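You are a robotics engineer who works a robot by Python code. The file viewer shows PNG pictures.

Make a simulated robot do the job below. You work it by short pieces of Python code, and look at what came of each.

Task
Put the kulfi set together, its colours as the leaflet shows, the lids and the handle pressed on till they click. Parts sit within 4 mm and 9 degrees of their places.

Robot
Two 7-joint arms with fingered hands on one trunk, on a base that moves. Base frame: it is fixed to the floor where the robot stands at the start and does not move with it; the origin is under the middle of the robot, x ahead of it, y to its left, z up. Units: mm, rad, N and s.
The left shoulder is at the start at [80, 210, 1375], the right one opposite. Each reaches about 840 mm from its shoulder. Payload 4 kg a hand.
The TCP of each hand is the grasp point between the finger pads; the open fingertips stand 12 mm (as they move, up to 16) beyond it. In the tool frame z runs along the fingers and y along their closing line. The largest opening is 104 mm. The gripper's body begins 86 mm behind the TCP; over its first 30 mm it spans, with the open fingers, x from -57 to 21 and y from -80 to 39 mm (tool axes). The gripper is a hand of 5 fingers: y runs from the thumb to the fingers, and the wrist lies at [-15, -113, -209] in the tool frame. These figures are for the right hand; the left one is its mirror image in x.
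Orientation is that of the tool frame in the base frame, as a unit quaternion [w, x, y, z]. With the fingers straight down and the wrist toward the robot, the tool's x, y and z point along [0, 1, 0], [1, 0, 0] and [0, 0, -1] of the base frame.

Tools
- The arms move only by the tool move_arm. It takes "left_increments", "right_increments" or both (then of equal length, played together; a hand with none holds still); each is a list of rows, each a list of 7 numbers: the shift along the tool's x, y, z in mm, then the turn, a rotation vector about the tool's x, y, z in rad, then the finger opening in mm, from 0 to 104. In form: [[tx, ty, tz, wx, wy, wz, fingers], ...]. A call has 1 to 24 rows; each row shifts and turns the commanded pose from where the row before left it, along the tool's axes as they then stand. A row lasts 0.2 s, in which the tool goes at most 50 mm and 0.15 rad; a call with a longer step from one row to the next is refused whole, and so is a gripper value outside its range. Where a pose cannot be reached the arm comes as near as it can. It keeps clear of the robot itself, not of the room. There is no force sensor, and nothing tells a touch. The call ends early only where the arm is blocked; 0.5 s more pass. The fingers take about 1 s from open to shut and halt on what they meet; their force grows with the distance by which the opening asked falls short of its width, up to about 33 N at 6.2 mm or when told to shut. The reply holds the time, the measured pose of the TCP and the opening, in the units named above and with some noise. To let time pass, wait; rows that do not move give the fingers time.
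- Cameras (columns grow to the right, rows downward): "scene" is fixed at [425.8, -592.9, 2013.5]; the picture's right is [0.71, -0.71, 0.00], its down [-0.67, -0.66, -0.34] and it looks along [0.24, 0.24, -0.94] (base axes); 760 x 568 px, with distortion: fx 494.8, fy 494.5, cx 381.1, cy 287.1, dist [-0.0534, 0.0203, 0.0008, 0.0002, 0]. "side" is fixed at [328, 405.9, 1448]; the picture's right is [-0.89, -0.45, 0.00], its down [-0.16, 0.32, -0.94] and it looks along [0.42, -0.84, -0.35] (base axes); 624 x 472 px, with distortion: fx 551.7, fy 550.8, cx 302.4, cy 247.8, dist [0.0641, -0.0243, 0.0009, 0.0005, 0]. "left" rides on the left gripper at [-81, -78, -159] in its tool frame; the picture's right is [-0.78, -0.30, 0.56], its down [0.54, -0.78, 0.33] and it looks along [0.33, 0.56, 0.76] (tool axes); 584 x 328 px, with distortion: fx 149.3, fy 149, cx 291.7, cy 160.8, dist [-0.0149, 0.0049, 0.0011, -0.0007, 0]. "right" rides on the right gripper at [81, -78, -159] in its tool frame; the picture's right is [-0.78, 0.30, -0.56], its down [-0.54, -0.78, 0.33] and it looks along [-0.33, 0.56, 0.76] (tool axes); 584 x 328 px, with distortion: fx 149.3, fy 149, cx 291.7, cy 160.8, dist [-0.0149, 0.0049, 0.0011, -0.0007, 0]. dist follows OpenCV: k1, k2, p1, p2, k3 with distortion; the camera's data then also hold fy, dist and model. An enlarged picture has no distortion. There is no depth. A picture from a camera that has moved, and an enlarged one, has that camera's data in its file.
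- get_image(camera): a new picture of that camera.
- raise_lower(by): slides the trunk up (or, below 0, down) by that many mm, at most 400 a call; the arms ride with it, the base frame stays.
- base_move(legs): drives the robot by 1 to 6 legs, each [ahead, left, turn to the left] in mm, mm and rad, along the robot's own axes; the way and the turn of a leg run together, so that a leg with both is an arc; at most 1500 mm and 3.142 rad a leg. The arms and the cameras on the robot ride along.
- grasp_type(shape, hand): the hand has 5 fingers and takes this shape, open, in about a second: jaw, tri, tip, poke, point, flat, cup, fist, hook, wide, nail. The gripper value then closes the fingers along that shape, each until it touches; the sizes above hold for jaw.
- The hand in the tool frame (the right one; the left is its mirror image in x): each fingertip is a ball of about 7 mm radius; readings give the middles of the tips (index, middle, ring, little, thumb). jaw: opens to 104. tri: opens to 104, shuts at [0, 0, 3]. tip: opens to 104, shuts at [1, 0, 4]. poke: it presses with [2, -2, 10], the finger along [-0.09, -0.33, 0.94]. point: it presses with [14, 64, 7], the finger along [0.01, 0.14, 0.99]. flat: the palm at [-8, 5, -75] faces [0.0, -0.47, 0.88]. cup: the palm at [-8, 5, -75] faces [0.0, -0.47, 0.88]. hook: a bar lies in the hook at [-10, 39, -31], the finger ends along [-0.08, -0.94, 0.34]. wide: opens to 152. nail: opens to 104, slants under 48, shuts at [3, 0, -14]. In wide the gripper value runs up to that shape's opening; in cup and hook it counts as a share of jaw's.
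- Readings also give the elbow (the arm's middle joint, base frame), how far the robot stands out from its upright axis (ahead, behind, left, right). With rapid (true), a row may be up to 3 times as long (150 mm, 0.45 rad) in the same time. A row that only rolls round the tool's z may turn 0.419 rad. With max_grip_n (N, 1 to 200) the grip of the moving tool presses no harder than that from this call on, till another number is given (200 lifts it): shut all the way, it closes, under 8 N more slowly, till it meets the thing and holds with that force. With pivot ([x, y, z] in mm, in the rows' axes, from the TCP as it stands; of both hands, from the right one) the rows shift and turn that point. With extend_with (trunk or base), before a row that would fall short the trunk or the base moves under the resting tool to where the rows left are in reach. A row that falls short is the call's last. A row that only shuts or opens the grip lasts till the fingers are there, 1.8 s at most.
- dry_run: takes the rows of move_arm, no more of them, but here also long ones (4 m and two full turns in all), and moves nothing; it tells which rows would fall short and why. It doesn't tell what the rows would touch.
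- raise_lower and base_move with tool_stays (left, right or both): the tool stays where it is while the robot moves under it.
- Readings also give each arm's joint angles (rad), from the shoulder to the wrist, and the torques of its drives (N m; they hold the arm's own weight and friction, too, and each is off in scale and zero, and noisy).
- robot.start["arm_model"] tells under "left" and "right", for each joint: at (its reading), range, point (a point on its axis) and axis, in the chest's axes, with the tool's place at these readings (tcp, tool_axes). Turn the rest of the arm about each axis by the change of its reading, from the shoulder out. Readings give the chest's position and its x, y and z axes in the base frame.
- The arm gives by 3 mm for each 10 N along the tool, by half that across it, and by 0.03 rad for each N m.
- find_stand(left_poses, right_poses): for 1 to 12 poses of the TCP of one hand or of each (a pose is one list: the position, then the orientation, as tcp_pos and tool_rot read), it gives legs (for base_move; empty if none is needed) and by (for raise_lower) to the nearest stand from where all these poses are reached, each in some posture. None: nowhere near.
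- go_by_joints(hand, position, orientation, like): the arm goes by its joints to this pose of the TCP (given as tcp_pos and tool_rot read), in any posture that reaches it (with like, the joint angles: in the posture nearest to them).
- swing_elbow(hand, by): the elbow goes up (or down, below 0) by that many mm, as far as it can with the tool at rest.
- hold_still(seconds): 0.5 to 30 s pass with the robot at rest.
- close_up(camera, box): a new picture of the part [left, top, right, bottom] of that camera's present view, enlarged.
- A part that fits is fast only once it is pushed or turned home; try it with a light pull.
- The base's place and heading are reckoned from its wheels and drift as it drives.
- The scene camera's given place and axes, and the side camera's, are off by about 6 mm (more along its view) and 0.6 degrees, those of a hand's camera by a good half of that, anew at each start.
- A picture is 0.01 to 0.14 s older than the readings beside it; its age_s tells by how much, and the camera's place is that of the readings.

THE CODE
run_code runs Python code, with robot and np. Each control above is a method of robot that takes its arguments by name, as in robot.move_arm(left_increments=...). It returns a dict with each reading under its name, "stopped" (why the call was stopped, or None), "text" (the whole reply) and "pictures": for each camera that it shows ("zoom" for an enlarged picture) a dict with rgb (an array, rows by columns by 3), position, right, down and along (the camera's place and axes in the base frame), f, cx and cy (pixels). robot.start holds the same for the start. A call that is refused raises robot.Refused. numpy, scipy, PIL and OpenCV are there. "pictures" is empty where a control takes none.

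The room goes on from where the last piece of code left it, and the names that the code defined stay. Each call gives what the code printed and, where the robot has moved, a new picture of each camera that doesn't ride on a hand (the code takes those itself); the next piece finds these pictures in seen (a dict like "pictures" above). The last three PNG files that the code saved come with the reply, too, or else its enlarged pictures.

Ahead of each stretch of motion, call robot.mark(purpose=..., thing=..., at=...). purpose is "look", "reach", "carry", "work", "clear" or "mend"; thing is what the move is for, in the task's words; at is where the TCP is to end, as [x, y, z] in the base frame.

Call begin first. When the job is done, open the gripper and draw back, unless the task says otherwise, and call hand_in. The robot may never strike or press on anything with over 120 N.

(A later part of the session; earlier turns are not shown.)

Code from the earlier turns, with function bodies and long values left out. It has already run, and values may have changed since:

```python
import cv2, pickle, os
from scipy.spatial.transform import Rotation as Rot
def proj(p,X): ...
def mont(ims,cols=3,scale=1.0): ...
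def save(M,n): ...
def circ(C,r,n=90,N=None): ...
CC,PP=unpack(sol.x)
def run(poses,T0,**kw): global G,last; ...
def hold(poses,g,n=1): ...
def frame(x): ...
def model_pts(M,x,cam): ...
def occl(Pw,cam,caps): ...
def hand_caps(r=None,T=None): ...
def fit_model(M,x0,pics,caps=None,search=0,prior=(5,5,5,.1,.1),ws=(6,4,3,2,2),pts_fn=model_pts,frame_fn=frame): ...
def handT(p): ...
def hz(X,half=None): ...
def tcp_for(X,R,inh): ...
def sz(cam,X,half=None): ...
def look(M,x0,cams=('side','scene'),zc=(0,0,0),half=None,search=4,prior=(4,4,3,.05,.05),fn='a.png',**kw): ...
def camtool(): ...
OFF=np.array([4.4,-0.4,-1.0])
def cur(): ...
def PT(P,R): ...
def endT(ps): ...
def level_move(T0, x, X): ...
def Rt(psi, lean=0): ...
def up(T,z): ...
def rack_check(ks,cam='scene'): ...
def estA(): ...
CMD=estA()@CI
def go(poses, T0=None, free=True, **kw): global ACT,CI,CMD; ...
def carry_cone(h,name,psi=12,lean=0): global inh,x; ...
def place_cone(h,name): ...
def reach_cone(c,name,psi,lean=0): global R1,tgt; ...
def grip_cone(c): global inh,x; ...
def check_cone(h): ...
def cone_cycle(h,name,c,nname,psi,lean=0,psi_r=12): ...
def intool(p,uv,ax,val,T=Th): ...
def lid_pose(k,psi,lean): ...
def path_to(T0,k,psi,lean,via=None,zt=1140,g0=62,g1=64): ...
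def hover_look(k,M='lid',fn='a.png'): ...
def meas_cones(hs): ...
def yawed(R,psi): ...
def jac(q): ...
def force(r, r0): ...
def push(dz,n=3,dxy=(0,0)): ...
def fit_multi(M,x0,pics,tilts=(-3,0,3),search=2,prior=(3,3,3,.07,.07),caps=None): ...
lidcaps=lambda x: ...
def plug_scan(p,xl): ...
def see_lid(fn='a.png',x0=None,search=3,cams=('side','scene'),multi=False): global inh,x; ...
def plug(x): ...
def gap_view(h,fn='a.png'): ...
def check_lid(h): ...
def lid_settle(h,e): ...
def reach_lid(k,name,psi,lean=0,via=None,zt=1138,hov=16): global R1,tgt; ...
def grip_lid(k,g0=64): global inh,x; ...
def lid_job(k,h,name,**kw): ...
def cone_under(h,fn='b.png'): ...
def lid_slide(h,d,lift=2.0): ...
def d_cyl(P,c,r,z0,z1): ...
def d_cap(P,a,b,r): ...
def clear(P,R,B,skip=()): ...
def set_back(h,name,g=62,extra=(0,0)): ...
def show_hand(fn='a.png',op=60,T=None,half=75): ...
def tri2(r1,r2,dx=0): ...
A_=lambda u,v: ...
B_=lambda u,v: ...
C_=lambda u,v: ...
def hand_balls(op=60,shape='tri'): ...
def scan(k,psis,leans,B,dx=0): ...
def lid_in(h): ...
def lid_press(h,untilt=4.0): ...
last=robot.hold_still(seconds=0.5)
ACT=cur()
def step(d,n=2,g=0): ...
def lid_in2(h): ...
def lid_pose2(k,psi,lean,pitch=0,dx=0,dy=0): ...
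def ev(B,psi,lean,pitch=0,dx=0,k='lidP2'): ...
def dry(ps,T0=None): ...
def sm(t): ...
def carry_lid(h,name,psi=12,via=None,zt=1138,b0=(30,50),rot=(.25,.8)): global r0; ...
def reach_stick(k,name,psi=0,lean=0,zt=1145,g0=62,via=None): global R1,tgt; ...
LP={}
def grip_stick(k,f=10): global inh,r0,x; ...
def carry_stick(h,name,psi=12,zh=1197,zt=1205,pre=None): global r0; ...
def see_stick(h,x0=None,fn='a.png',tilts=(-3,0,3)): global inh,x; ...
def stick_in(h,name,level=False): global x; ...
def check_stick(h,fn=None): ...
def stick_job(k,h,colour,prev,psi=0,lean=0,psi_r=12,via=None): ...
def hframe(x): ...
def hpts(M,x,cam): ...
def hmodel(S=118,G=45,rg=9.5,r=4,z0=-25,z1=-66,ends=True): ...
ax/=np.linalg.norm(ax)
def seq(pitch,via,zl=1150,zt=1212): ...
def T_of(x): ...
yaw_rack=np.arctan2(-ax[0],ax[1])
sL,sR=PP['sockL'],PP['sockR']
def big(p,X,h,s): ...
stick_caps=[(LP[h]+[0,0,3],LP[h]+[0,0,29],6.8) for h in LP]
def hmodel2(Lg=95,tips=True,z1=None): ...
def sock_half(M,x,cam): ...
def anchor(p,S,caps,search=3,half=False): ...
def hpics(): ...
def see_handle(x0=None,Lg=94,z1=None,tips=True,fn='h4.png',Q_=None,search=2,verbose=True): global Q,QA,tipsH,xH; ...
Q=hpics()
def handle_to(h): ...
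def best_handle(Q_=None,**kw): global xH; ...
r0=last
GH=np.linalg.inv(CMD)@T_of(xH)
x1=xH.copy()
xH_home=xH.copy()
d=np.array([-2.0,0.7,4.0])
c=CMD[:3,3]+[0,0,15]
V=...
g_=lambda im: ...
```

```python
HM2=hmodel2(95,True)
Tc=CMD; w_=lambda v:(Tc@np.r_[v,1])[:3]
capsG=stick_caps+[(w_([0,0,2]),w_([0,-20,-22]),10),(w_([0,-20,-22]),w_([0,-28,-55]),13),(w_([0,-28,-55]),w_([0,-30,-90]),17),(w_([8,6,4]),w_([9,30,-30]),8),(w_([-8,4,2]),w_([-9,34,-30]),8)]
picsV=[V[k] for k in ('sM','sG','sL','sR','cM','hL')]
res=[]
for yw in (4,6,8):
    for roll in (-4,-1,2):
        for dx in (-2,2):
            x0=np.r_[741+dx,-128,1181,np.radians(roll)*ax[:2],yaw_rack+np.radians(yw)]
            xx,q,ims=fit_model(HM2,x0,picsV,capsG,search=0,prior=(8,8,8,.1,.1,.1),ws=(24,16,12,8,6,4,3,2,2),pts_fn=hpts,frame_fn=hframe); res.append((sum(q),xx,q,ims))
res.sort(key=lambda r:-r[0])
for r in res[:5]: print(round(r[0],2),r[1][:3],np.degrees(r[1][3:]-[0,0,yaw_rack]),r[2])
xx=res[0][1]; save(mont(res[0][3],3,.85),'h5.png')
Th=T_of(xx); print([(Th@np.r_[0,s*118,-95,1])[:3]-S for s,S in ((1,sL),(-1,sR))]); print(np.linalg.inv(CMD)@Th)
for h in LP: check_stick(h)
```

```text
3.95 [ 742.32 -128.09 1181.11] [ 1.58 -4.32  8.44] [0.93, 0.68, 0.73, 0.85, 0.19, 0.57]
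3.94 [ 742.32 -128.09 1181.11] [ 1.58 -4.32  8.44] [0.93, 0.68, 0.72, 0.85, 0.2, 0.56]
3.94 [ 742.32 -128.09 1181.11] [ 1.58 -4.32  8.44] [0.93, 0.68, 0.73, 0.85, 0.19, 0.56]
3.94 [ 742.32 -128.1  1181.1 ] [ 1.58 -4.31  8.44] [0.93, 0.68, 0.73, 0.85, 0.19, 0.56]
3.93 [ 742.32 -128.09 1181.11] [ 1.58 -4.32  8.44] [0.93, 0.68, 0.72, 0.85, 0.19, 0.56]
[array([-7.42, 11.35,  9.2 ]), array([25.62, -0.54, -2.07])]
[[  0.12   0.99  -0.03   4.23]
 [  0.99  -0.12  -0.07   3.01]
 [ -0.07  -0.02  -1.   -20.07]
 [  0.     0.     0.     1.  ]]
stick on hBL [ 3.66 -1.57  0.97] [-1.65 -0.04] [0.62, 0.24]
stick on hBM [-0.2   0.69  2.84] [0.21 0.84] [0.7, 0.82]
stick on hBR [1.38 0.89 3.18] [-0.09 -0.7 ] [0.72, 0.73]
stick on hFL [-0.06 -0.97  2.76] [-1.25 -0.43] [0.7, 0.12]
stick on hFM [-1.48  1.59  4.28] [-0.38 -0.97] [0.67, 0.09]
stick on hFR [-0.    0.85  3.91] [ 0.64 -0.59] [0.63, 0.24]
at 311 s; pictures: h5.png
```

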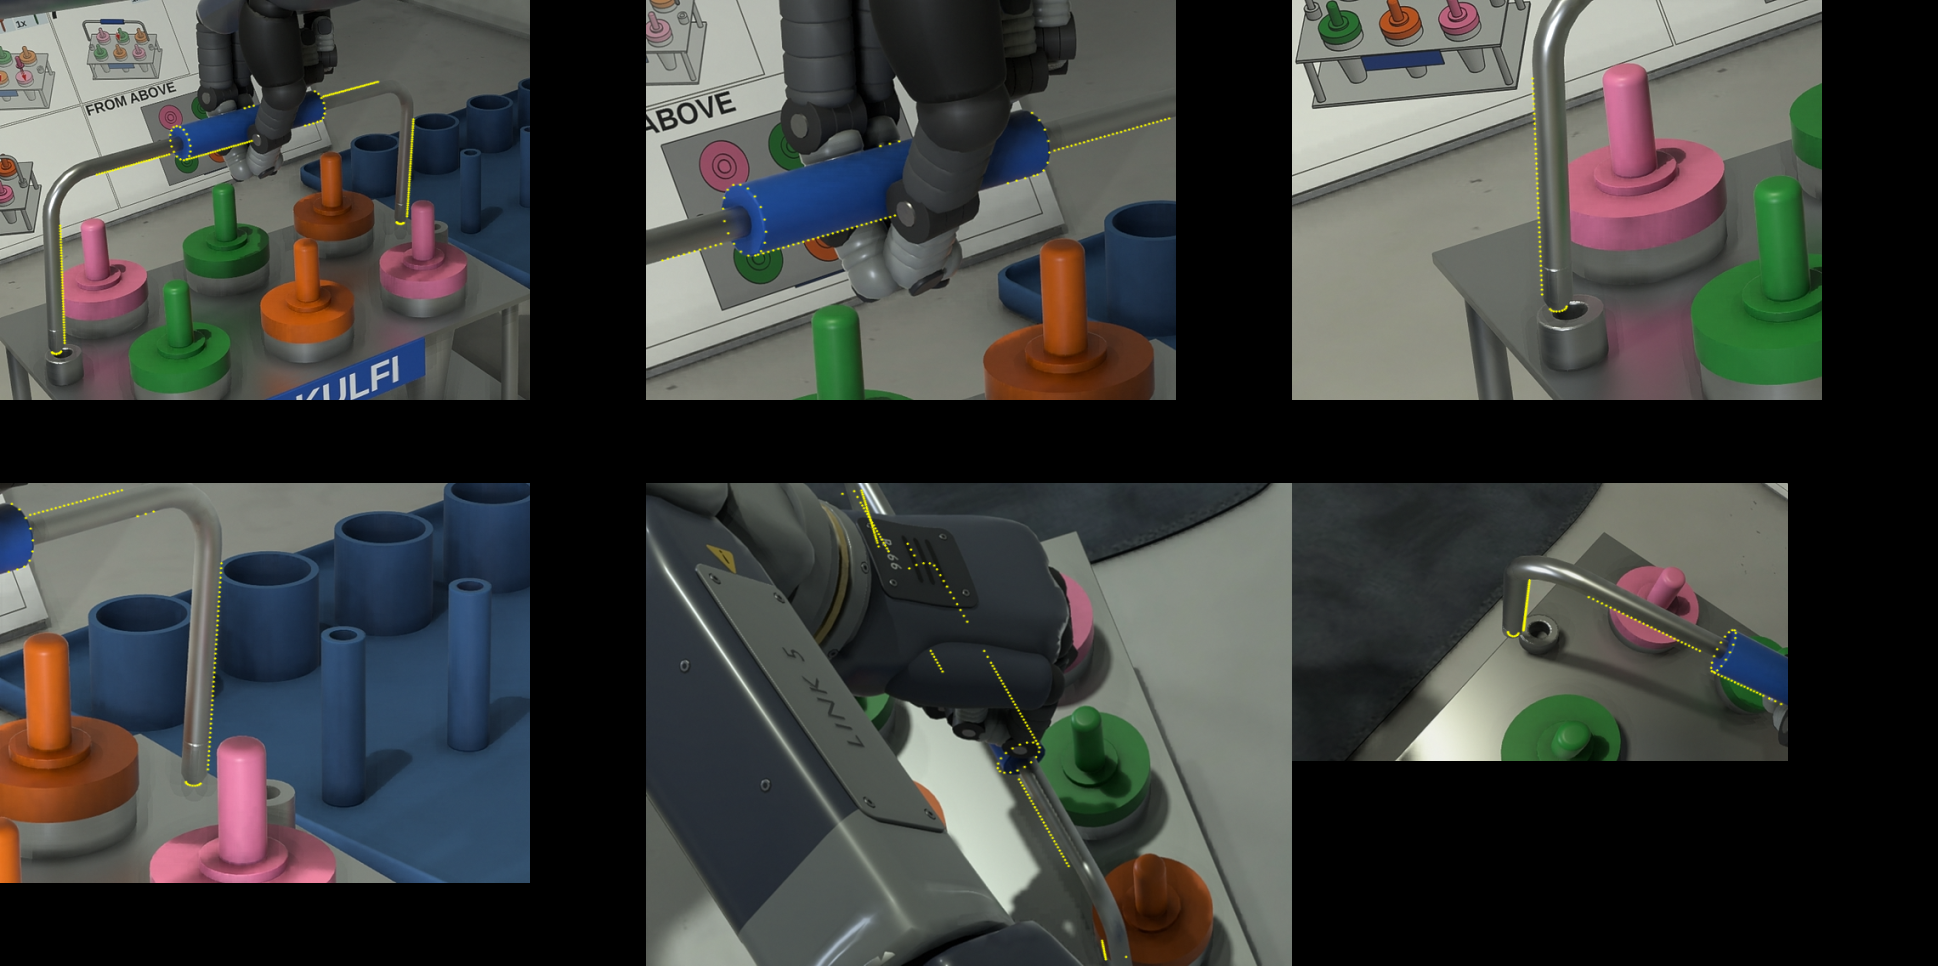

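```python
sL=PP['sockL']+[-0.3,0.6,0]; sR=PP['sockR']+[1.5,-0.2,0]
sm_=(sL+sR)/2; ax=(sL-sR)/np.linalg.norm(sL-sR); yaw_rack=np.arctan2(-ax[0],ax[1])
GH=np.linalg.inv(CMD)@T_of(xx); Tg=handle_to(6.0); P0=CMD[:3,3].copy(); R0=CMD[:3,:3].copy(); w=Rot.from_matrix(R0.T@Tg[:3,:3]).as_rotvec()
ps=[]
for f,dz in ((0,4),(.06,8),(.22,8.5),(.45,7),(.68,5),(.86,3),(.96,1),(1,0)):
    ps.append((P0+(Tg[:3,3]-P0)*f+[0,0,dz],R0@Rot.from_rotvec(w*f).as_matrix(),0))
    Th=PT(*ps[-1][:2])@GH; print([np.round((Th@np.r_[0,s*118,-95,1])[:3]-S,1) for s,S in ((1,sL),(-1,sR))])
assert dry(ps+[(Tg[:3,3]-[0,0,25],Tg[:3,:3],0)])
robot.mark(purpose='mend',thing='the handle',at=list(Tg[:3,3]-[0,0,16]-OFF))
go(ps); r0=last
def see_handle(x0=None,Lg=95,z1=None,tips=True,fn='h4.png',Q_=None,search=2,verbose=True,ws=(8,6,4,3,2,2)):
    global xH,Q,QA,tipsH
    Q=hpics() if Q_ is None else Q_
    if x0 is None:
        Th=CMD@GH; w=Rot.from_matrix(Th[:3,:3]@Rot.from_rotvec([0,0,-yaw_rack]).as_matrix()).as_rotvec(); x0=np.r_[Th[:3,3],w[:2],yaw_rack+w[2]]
    Th=T_of(x0); legs=[((Th@np.r_[0,s*118,-20,1])[:3],(Th@np.r_[0,s*118,-Lg+2,1])[:3],5.0) for s in (1,-1)]
    QA={'sM':Q['sM']}
    for k,S in (('sL',sL),('sR',sR),('hL',sL),('hR',sR)):
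        QA[k],d,q=anchor(Q[k],S,stick_caps+legs,half=k=='hR',search=2)
        if verbose: print(k,'anchor',d,q)
    pics=[QA[k] for k in ('sL','hL','sR','hR','sM')]
    Tc=CMD; w_=lambda v:(Tc@np.r_[v,1])[:3]
    caps=stick_caps+[(w_([0,0,2]),w_([0,-20,-22]),10),(w_([0,-20,-22]),w_([0,-28,-55]),13),(w_([0,-28,-55]),w_([0,-30,-90]),17),(w_([8,6,4]),w_([9,30,-30]),8),(w_([-8,4,2]),w_([-9,34,-30]),8)]
    xH,q,ims=fit_model(hmodel2(Lg,tips,z1),x0,pics,caps,search=search,prior=(4,4,4,.05,.05,.05),ws=ws,pts_fn=hpts,frame_fn=hframe)
    Th=T_of(xH); tipsH=[(Th@np.r_[0,s*118,-Lg,1])[:3] for s in (1,-1)]
    print('handle',xH[:3],'tilt/yaw',np.degrees(xH[3:]-[0,0,yaw_rack]),q); print('tipL-sock',tipsH[0]-sL,'tipR-sock',tipsH[1]-sR)
    if fn:
        out=[]
        for p,S in zip(pics,(sL,sL,sR,sR)):
            im,o=big(p,S+[0,0,16],100,3); P,D=hpts(hmodel2(Lg,tips,z1),xH,p['position']); P=P@Th[:3,:3].T+Th[:3,3]
            for Pw,c in ((P,(255,255,0)),(np.vstack([circ(S,8.9,36),circ(S,4.7,24)]),(0,255,255))):
                for u in (proj(p,Pw)-o+.5)*3-.5: cv2.circle(im,(int(u[0]*16),int(u[1]*16)),20,c,-1,cv2.LINE_AA,4)
            out.append(im)
        save(mont(out[:2]+[ims[4]]+out[2:],3),fn)
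    return q
best_handle(ws=(16,12,8,6,4,3,2,2))
```

```text
[array([-7.1, 10.8, 13.2]), array([24.1, -0.3,  1.9])]
[array([-6.6, 10.1, 17. ]), array([22.7, -0.4,  6.4])]
[array([-5.4,  8.5, 17. ]), array([18.8, -0.5,  8.1])]
[array([-3.7,  6.1, 14.8]), array([13.2, -0.5,  8.4])]
[array([-2.1,  3.5, 12.1]), array([ 7.7, -0.4,  8.3])]
[array([-0.9,  1.5,  9.5]), array([ 3.4, -0.1,  7.8])]
[array([-0.3,  0.4,  7.1]), array([1. , 0. , 6.6])]
[array([-0. , -0.1,  6. ]), array([0. , 0.1, 6. ])]
9 every row is in reach
t 312.6 stop None tcpW [ 734.1 -130.8 1164.2] tray [ 738.76  101.12 1164.2 ] yaw -13.8 zax [-0.072, 0.015, -0.997] w 1.5 elbow [ 682. -184. 1355.] chest 1442.3
   q [0.283, 1.271, -1.513, 1.644, 0.714, -1.831, 1.792] tq [-0.01, 13.97, 4.66, 2.09, -1.03, -0.28, 0.08]
   tips [[7.0, 5.7, 2.6], [-9.7, 3.5, 0.8], [-25.9, -3.9, -64.7], [-37.3, -5.5, -70.7], [-0.2, 1.9, -0.3]]
   actual-cmd [-0.67  0.49 -0.54] [-0.15 -0.21 -0.15] act [ 734.07 -131.96 1163.61]
3.22 [-2.9  2.   7.1] [ 7. -2.  2.]
3.19 [-2.9  2.   7.1] [ 7.  -1.9  2. ]
3.15 [-2.9  2.   7.1] [ 7. -2.  2.]
3.17 [-2.9  2.   7.1] [ 7. -2.  2.]
3.19 [-2.9  2.   7.1] [ 7.  -1.9  2. ]
3.2 [-2.9  1.9  7.1] [ 7. -2.  2.]
3.2 [-2.9  1.9  7.1] [ 7. -2.  2.]
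3.18 [-2.9  2.   7.1] [ 7. -2.  2.]
handle [ 741.74 -132.39 1182.36] tilt/yaw [ 1.03 -0.78  2.58] [0.82, 0.67, 0.82, 0.86]
tipL-sock [-2.89  1.95  7.09] tipR-sock [ 7.01 -1.97  1.99]
at 313 s; pictures: scene, side, h4.png
```

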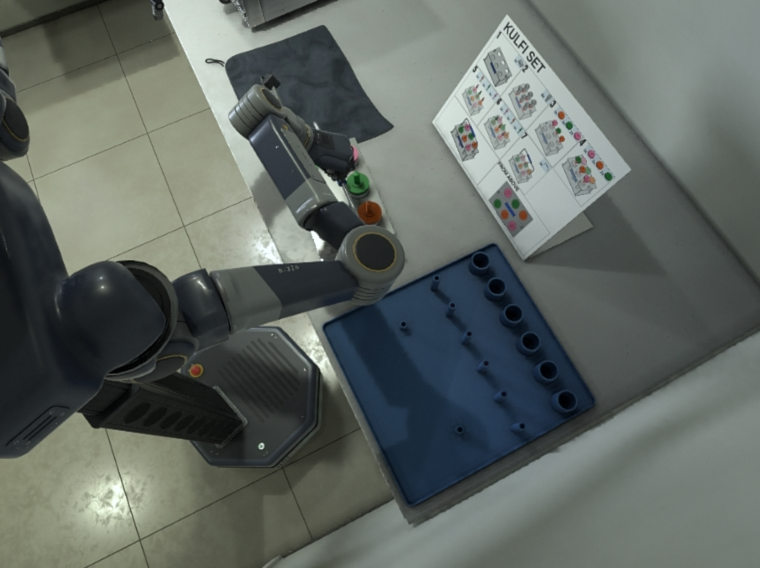

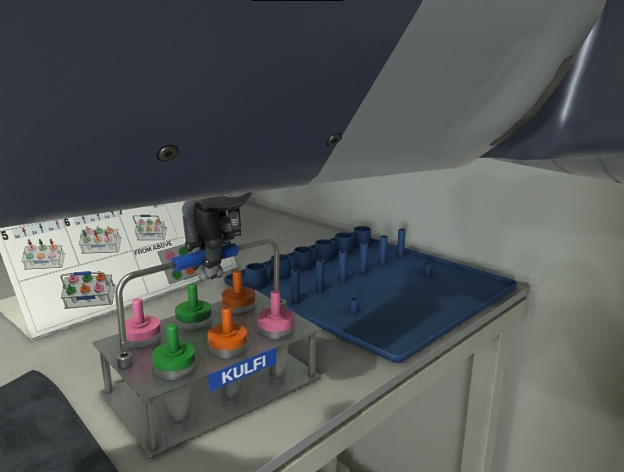

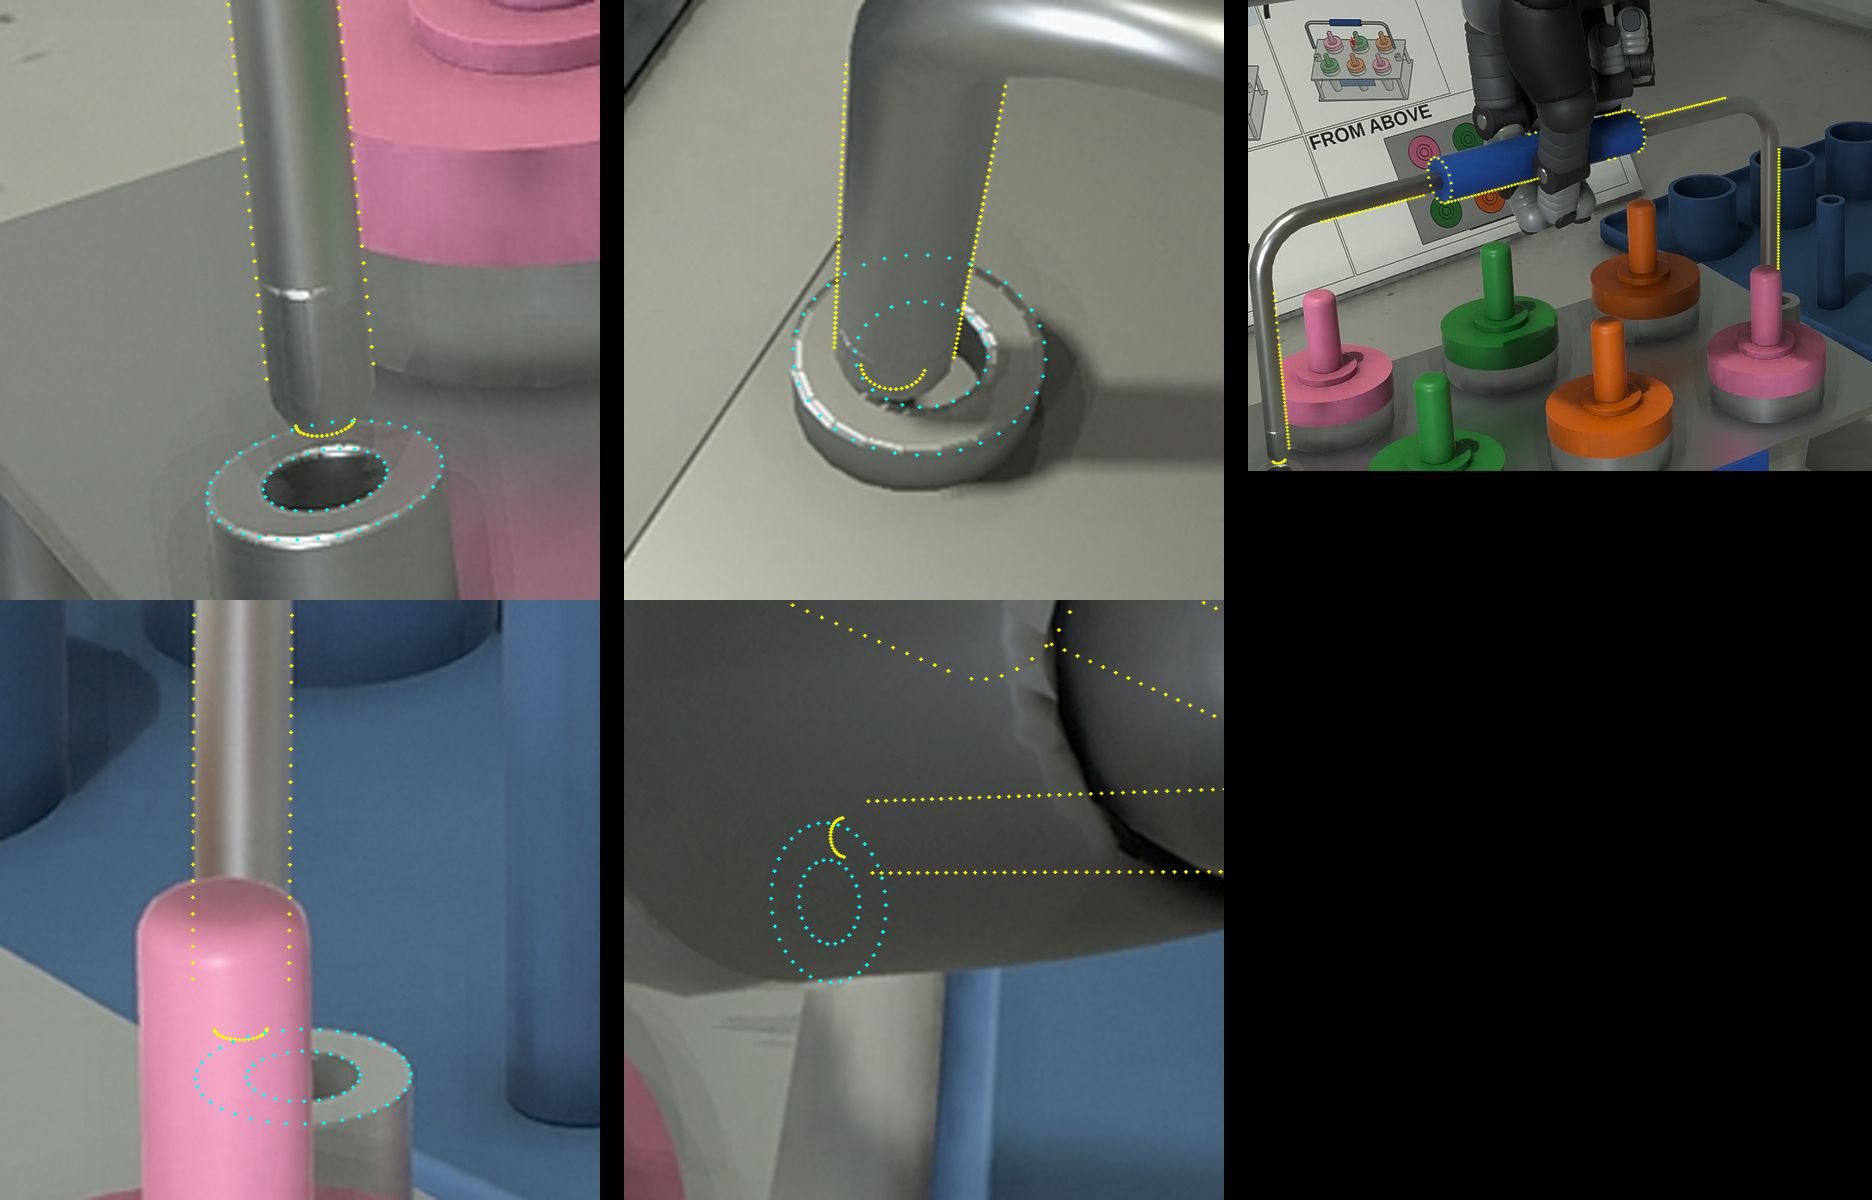

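```python
GH=np.linalg.inv(CMD)@T_of(xH); print(GH)
Tg=handle_to(4.5); P0=CMD[:3,3].copy(); R0=CMD[:3,:3].copy(); w=Rot.from_matrix(R0.T@Tg[:3,:3]).as_rotvec()
ps=[(P0+(Tg[:3,3]-P0)*f+[0,0,dz],R0@Rot.from_rotvec(w*f).as_matrix(),0) for f,dz in ((.15,1.5),(.5,1.5),(.85,.7),(1,0))]
assert dry(ps+[(Tg[:3,3]-[0,0,25],Tg[:3,:3],0)])
go(ps); r0=last
best_handle(ws=(16,12,8,6,4,3,2,2)); print(np.linalg.inv(CMD)@T_of(xH))
```

```text
[[  0.17   0.98  -0.05   3.19]
 [  0.98  -0.17  -0.07   4.84]
 [ -0.08  -0.04  -1.   -18.84]
 [  0.     0.     0.     1.  ]]
5 every row is in reach
t 313.8 stop None tcpW [ 733.8 -130.2 1164. ] tray [ 738.29  101.6  1164.  ] yaw -16.4 zax [-0.087, 0.002, -0.996] w 1.4 elbow [ 682. -174. 1359.] chest 1440.8
   q [0.251, 1.288, -1.513, 1.607, 0.747, -1.859, 1.824] tq [0.22, 14.14, 4.37, 2.56, -1.01, -0.22, 0.03]
   tips [[9.2, 5.8, 4.1], [-9.7, 3.5, 0.8], [-25.9, -3.9, -64.7], [-37.3, -5.5, -70.7], [-0.3, 3.6, -0.6]]
   actual-cmd [ 0.06 -0.1  -0.33] [ 0.07 -0.16 -0.1 ] act [ 733.64 -130.73 1163.74]
3.0 [-5.1  5.1  8. ] [7.1 0.4 0.5]
1.54 [-3.7  2.5  6.2] [-5.1  3.4  5.4]
2.99 [-5.6  5.4  7.7] [6.5 0.7 0. ]
3.12 [-5.1  5.1  8. ] [7.1 0.4 0.5]
2.25 [-2.6  2.3  7. ] [1.9 0.6 3. ]
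2.92 [-5.6  5.4  7.7] [6.5 0.7 0. ]
2.95 [-5.6  5.4  7.7] [ 6.4  0.7 -0. ]
3.04 [-5.1  5.1  8. ] [7.1 0.4 0.5]
handle [ 741.96 -130.66 1182.48] tilt/yaw [2.06 0.29 3.36] [0.72, 0.7, 0.79, 0.2, 0.86]
tipL-sock [-5.91  5.94  8.43] tipR-sock [6.93 0.94 0.96]
[[  0.22   0.97  -0.08   3.77]
 [  0.97  -0.23  -0.05   5.6 ]
 [ -0.06  -0.06  -1.   -19.1 ]
 [  0.     0.     0.     1.  ]]
at 314 s; pictures: scene, side, h4.png
```

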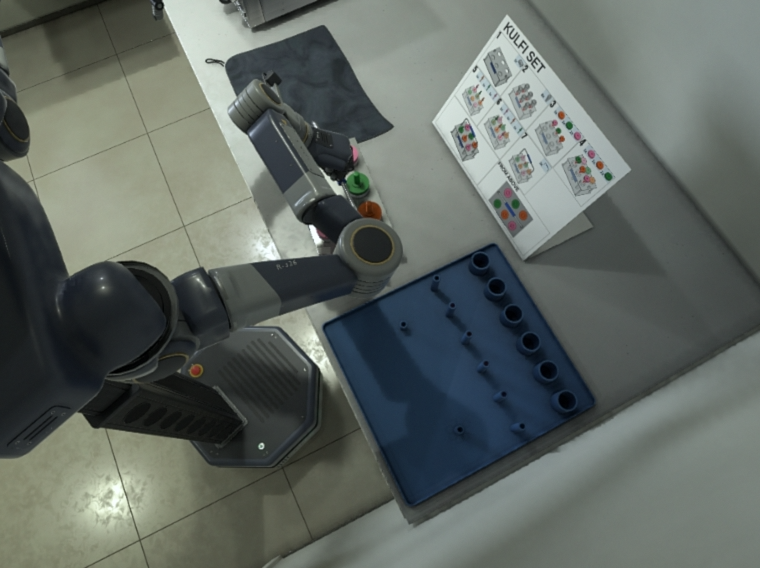

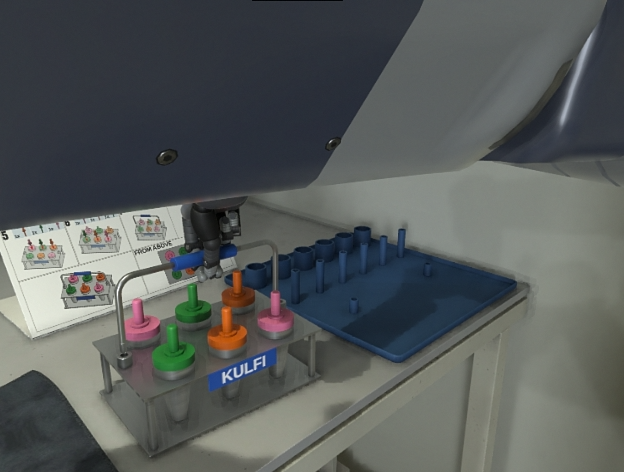

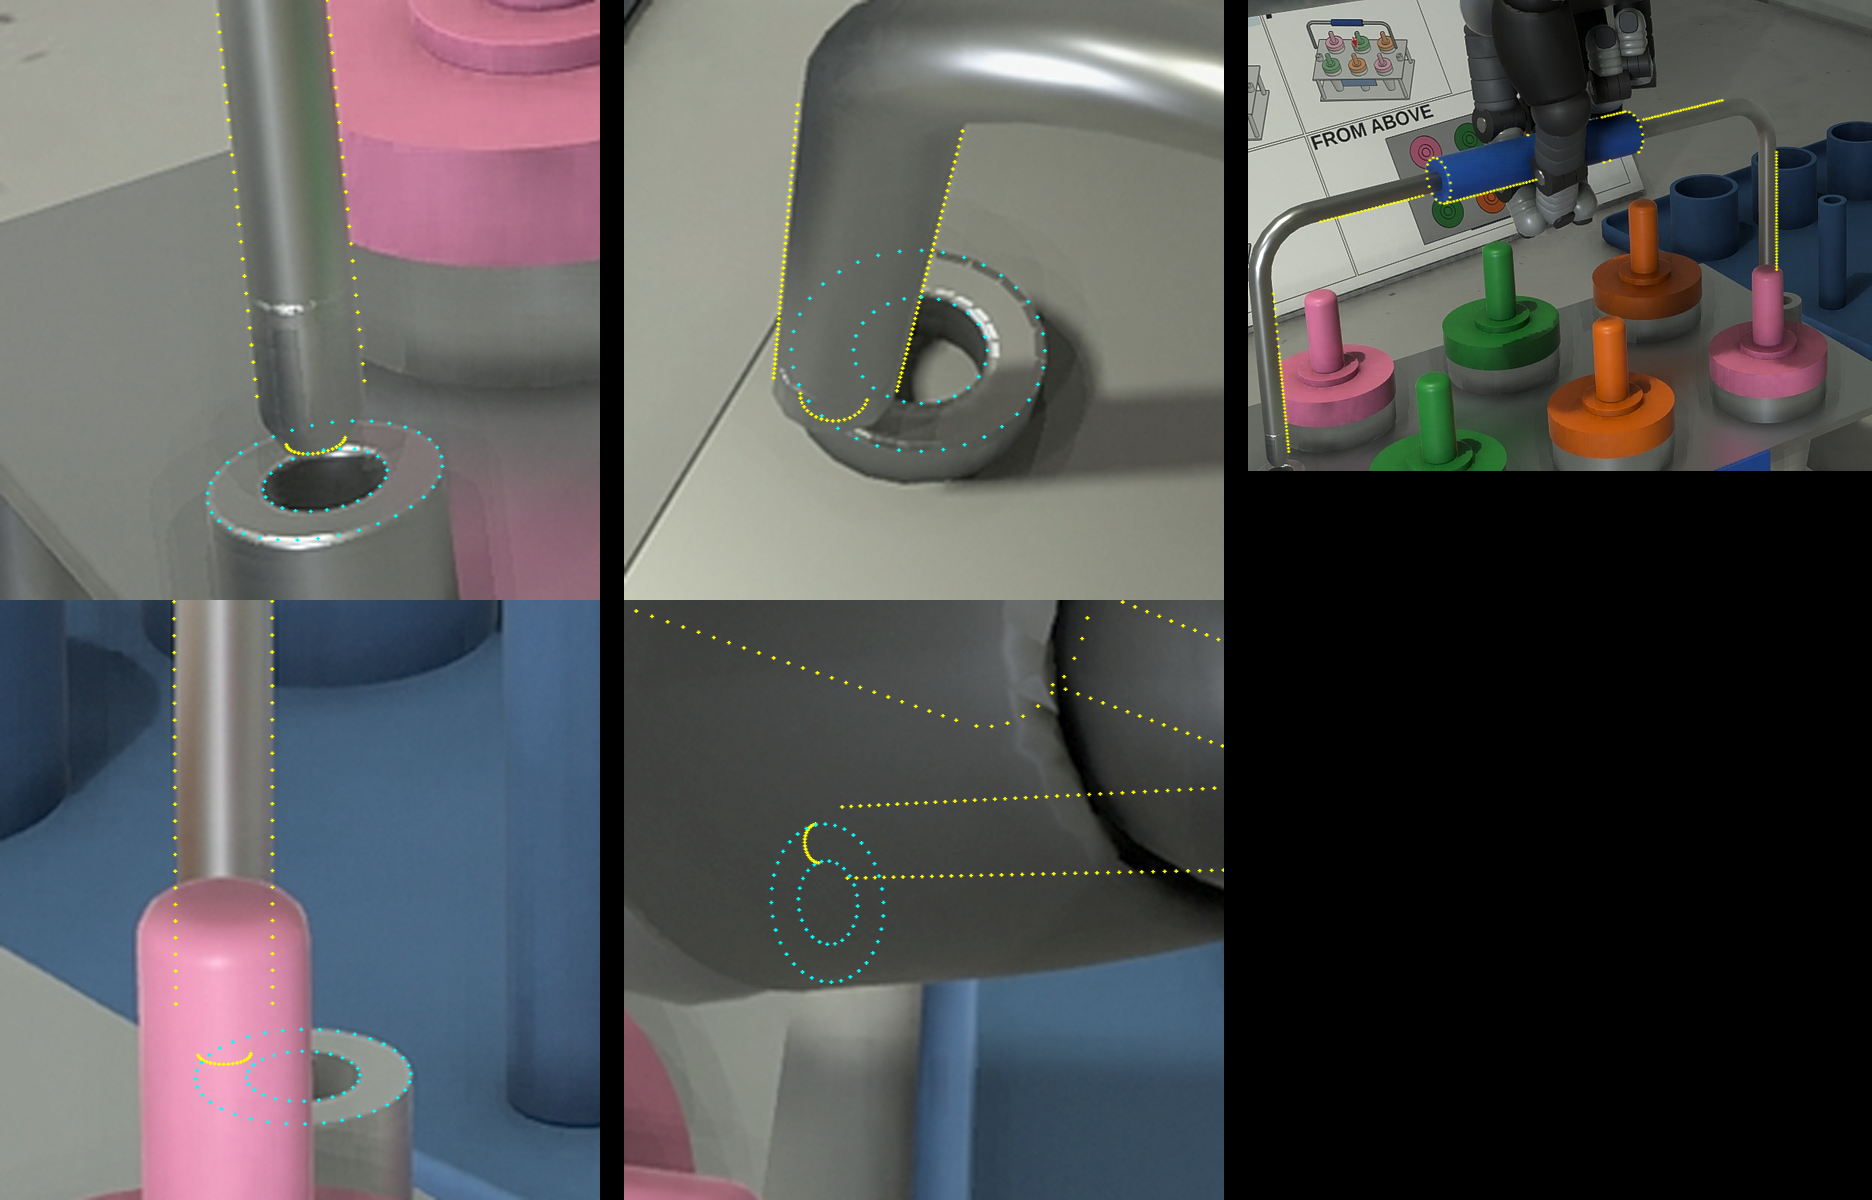

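```python
def quick(x0=None,fn=None,**kw):
    import io,contextlib
    Q_=hpics(); res=[]
    for d in ([0]*6,[0,0,0,0,0,.02],[0,0,0,0,0,-.02]):
        with contextlib.redirect_stdout(io.StringIO()): q=see_handle((xH if x0 is None else x0)+d,Q_=Q_,fn=None,search=0,ws=(14,10,8,6,4,3,2,2),**kw)
        res.append((sum(q),xH.copy()))
    q=see_handle(max(res,key=lambda r:r[0])[1],Q_=Q_,fn=fn,search=0,verbose=False,**kw)
    G_=np.linalg.inv(CMD)@T_of(xH); print('in hand',G_[:3,3],'yaw/pitch/roll',np.degrees([-G_[1,1],-G_[2,1],-G_[1,2]]))
quick(xH.copy())
last=robot.hold_still(seconds=1.5); print(last['t'],last['right_width'],last['right_fingertips'])
quick(xH.copy(),fn='h4.png')
```

```text
handle [ 741.92 -130.64 1182.5 ] tilt/yaw [2.05 0.25 3.37] [0.74, 0.71, 0.8, 0.23, 0.86]
tipL-sock [-5.9   5.95  8.46] tipR-sock [6.96 0.93 0.97]
in hand [  3.76   5.56 -19.12] yaw/pitch/roll [13.1   3.61  2.63]
315.3 1.0 [[11.8, 5.6, 2.8], [-10.4, 1.5, 1.1], [-25.9, -3.9, -64.7], [-37.3, -5.5, -70.7], [0.9, 3.7, -3.1]]
handle [ 742.58 -130.42 1182.87] tilt/yaw [ 2.98 -0.86  4.34] [0.81, 0.71, 0.81, 0.22, 0.86]
tipL-sock [-5.33  8.32 11.52] tipR-sock [11.4   2.08 -1.19]
in hand [  4.29   5.95 -19.55] yaw/pitch/roll [14.13  4.8   3.02]
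at 315 s; pictures: scene, side, h4.png
```

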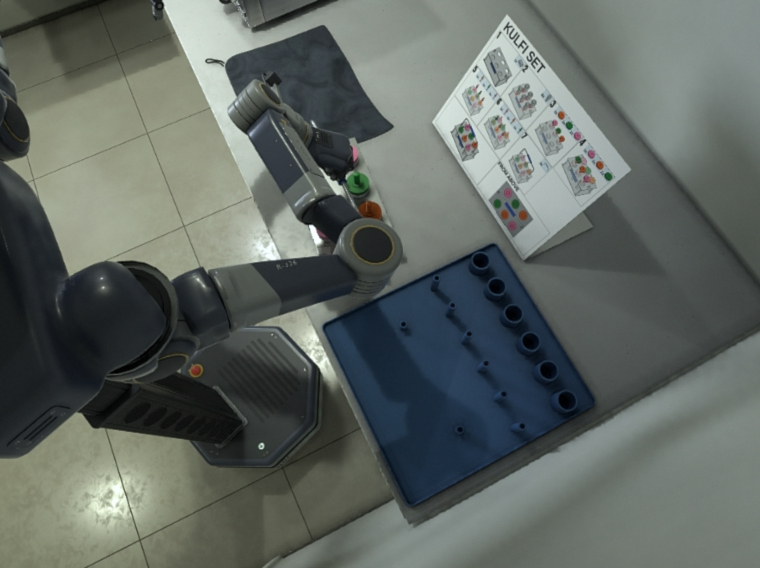

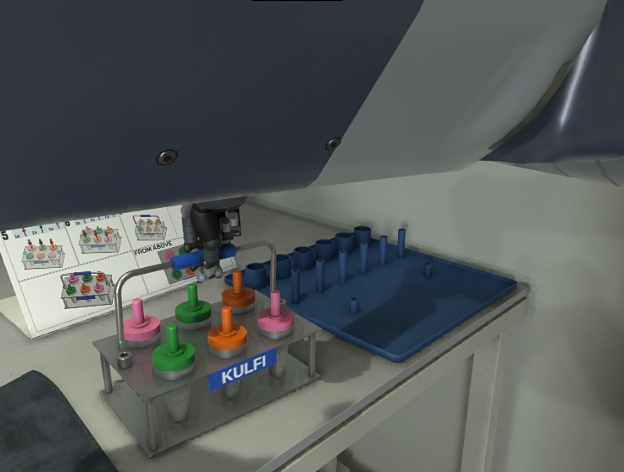

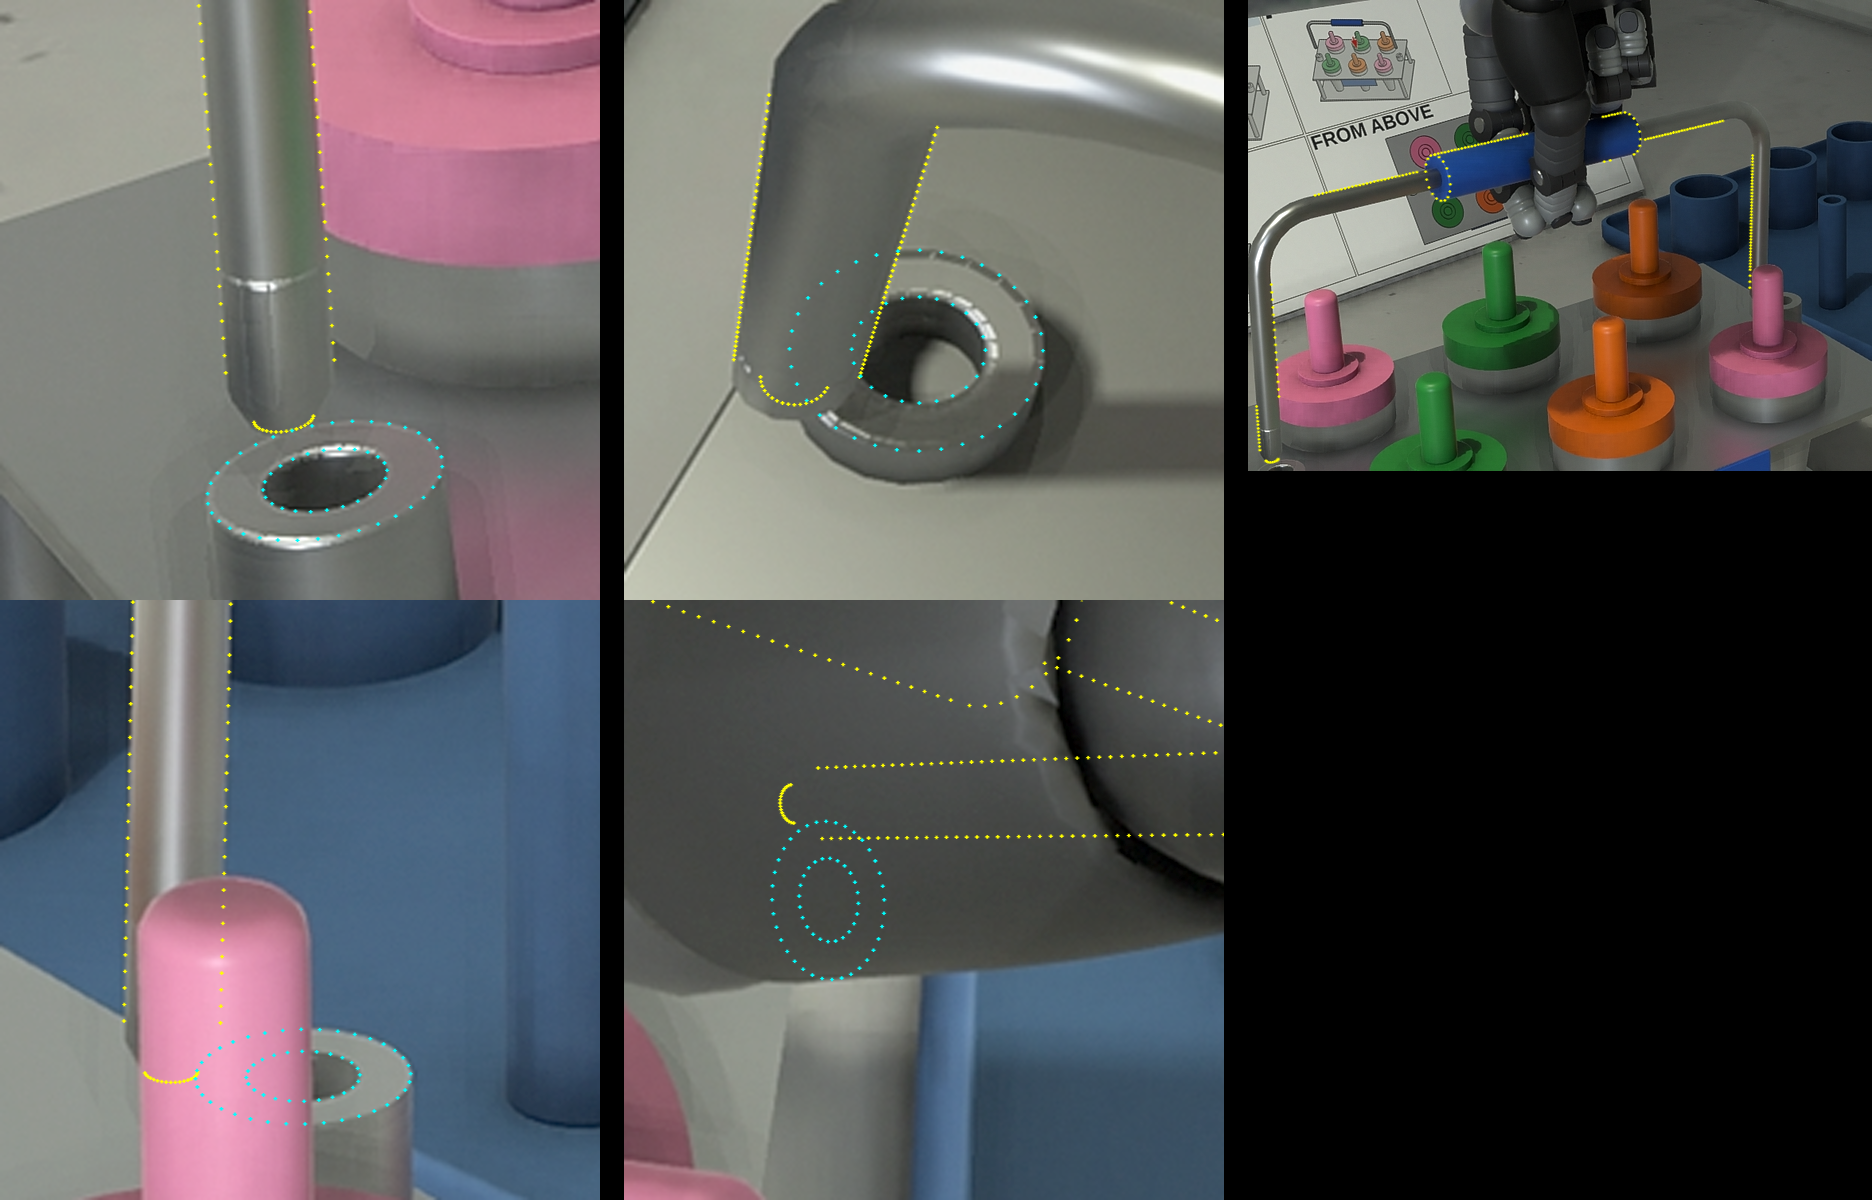

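```python
GH=np.linalg.inv(CMD)@T_of(xH)
Tg=handle_to(6); P0=CMD[:3,3].copy(); R0=CMD[:3,:3].copy(); w=Rot.from_matrix(R0.T@Tg[:3,:3]).as_rotvec()
ps=[(P0+(Tg[:3,3]-P0)*f+[0,0,dz],R0@Rot.from_rotvec(w*f).as_matrix(),0) for f,dz in ((.03,3),(.2,4),(.5,3),(.8,1.5),(.95,.5),(1,0))]
assert dry(ps+[(Tg[:3,3]-[0,0,25],Tg[:3,:3],0)])
go(ps,max_grip_n=10); r0=last
quick(np.r_[sm_[:2],sm_[2]+101,0,0,yaw_rack],fn='h4.png')
```

```text
7 every row is in reach
t 317.0 stop None tcpW [ 732.  -129.5 1164. ] tray [ 736.37  101.71 1164.  ] yaw -21.0 zax [-0.106, -0.042, -0.993] w 0.3 elbow [ 692. -155. 1399.] chest 1443.4
   q [0.188, 1.412, -1.625, 1.538, 0.911, -1.847, 1.948] tq [0.36, 15.11, 4.41, 2.03, -0.9, -0.35, -0.01]
   tips [[10.1, 8.2, 4.7], [-9.6, 3.5, 1.5], [-25.9, -3.9, -64.7], [-37.3, -5.5, -70.7], [1.0, 2.5, 0.0]]
   actual-cmd [1.68 2.04 0.2 ] [-0.02  0.05 -0.07] act [ 733.33 -129.15 1165.36]
handle [ 741.29 -129.51 1183.09] tilt/yaw [-2.45 -0.82 -3.65] [0.56, 0.72, 0.83, 0.32, 0.9]
tipL-sock [ 8.4  -6.39  1.69] tipR-sock [-5.03  0.64  8.99]
in hand [  4.95   5.48 -18.8 ] yaw/pitch/roll [10.46  3.3   5.19]
at 317 s; pictures: scene, side, h4.png
```

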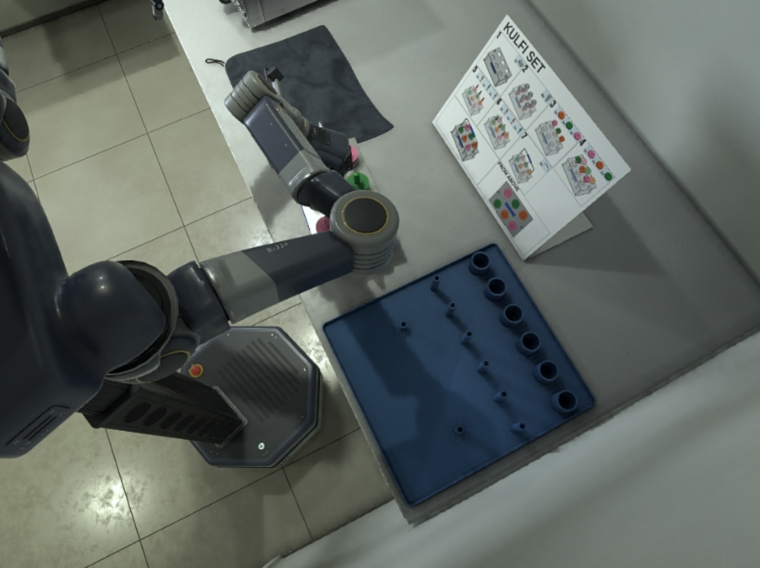

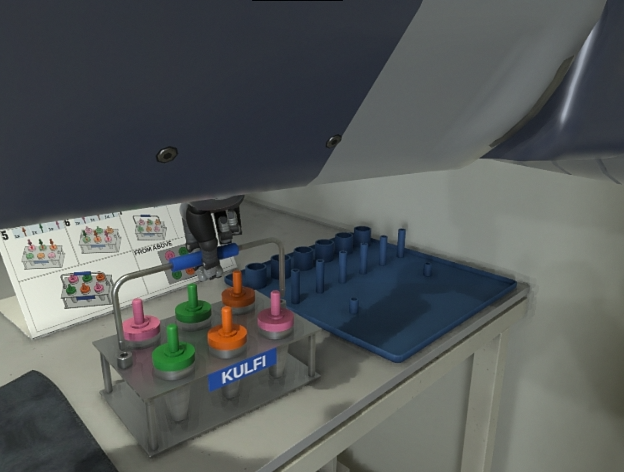

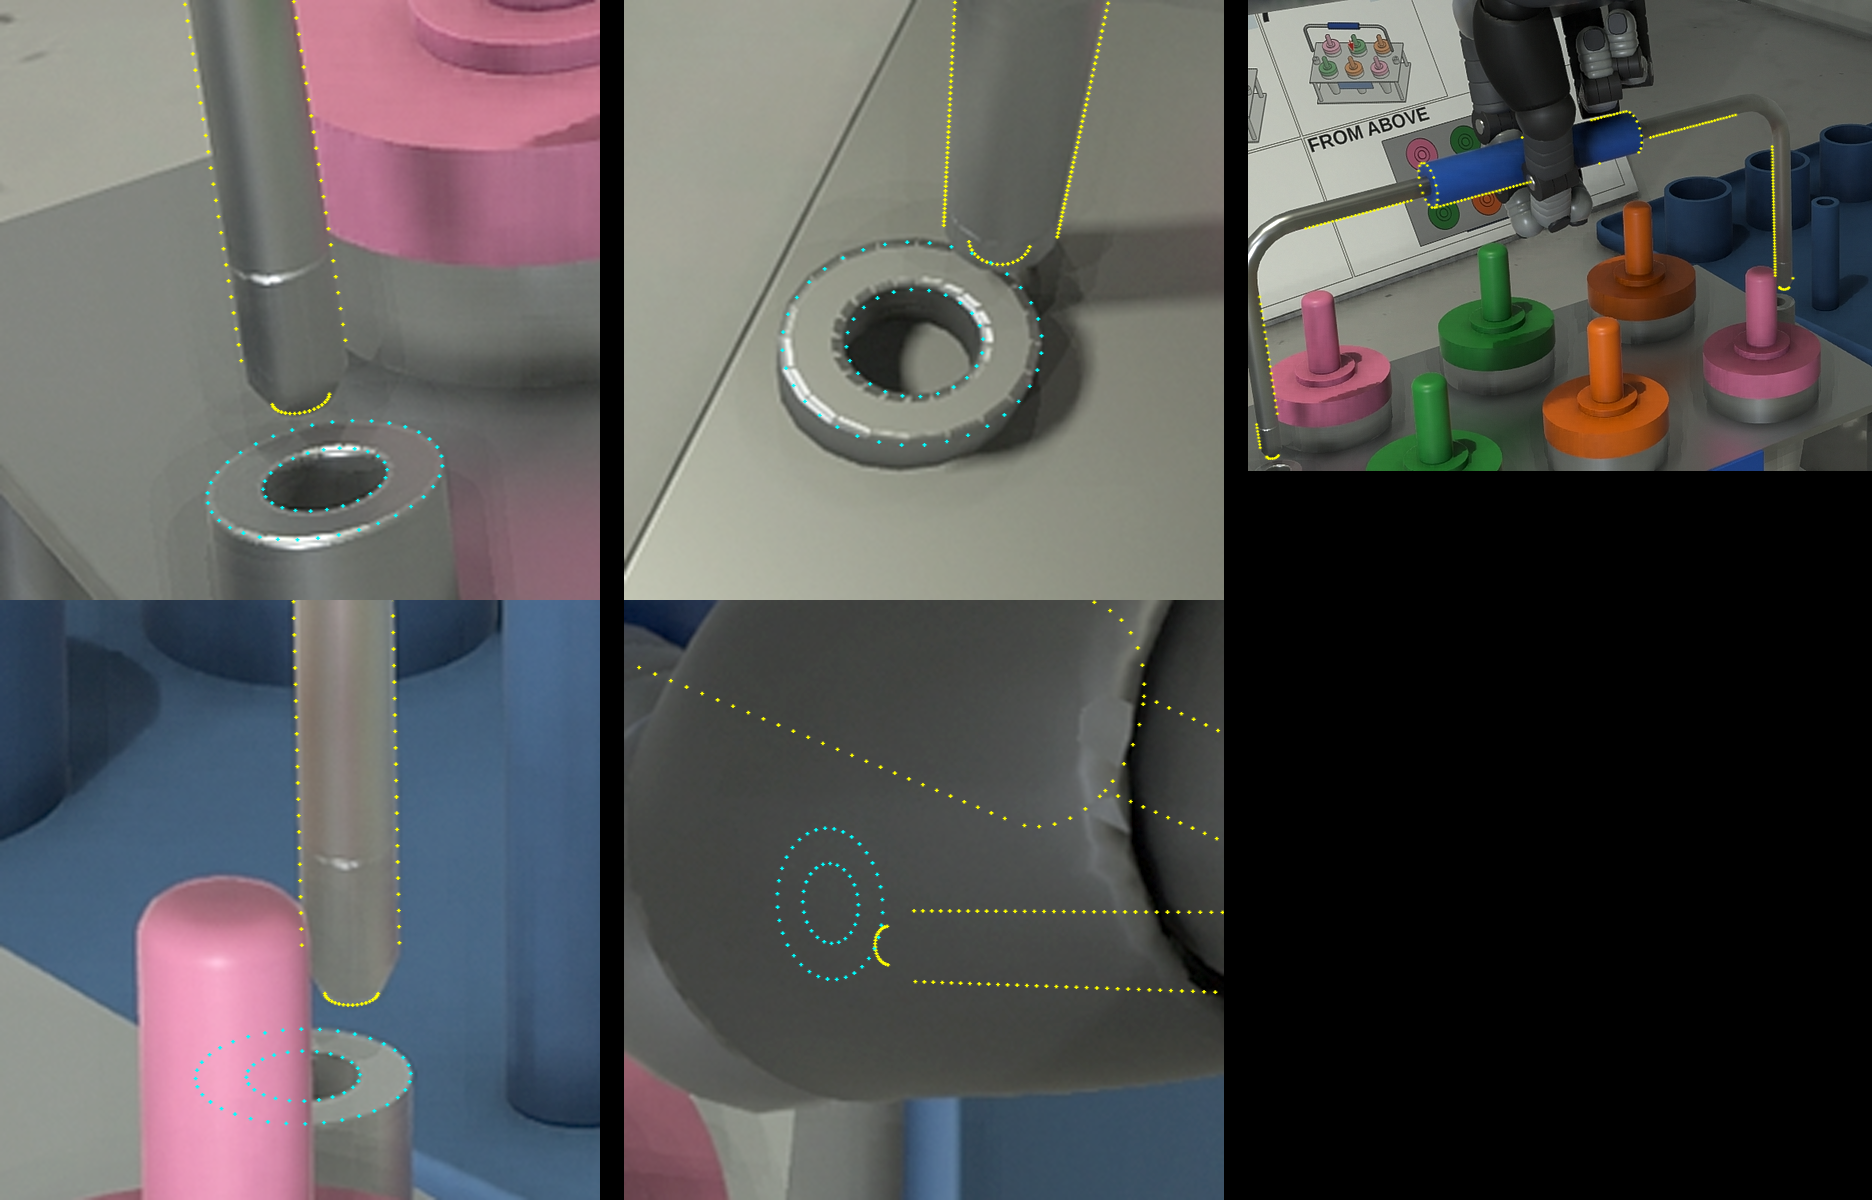

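```python
GH=np.linalg.inv(CMD)@T_of(xH)
Tg=handle_to(4); P0=CMD[:3,3].copy(); R0=CMD[:3,:3].copy(); w=Rot.from_matrix(R0.T@Tg[:3,:3]).as_rotvec()
ps=[(P0+(Tg[:3,3]-P0)*f+[0,0,dz],R0@Rot.from_rotvec(w*f).as_matrix(),0) for f,dz in ((.12,1),(.4,1.5),(.72,1),(.93,.3),(1,0))]
assert dry(ps+[(Tg[:3,3]-[0,0,25],Tg[:3,:3],0)])
go(ps); r0=last
quick(np.r_[sm_[:2],sm_[2]+99,0,0,yaw_rack],fn='h4.png')
```

```text
6 every row is in reach
t 318.2 stop None tcpW [ 731.6 -131.8 1162.5] tray [ 736.69   99.4  1162.5 ] yaw -17.4 zax [-0.116, -0.011, -0.993] w 0.2 elbow [ 692. -170. 1393.] chest 1443.5
   q [0.241, 1.405, -1.618, 1.585, 0.906, -1.794, 1.895] tq [-0.24, 14.32, 4.48, 2.03, -1.03, -0.28, 0.08]
   tips [[10.1, 8.2, 4.7], [-9.6, 3.5, 1.5], [-25.9, -3.9, -64.7], [-37.3, -5.5, -70.7], [1.0, 2.5, 0.0]]
   actual-cmd [ 1.27 -0.03  0.56] [-0.14 -0.19 -0.07] act [ 732.75 -131.84 1164.61]
handle [ 740.02 -131.76 1182.23] tilt/yaw [-0.29 -0.38 -0.13] [0.65, 0.81, 0.82, 0.06, 0.87]
tipL-sock [-0.13 -1.77  4.16] tipR-sock [-0.5  -1.34  4.61]
in hand [  3.37   5.07 -18.9 ] yaw/pitch/roll [10.36  3.2   5.62]
at 318 s; pictures: scene, side, h4.png
```

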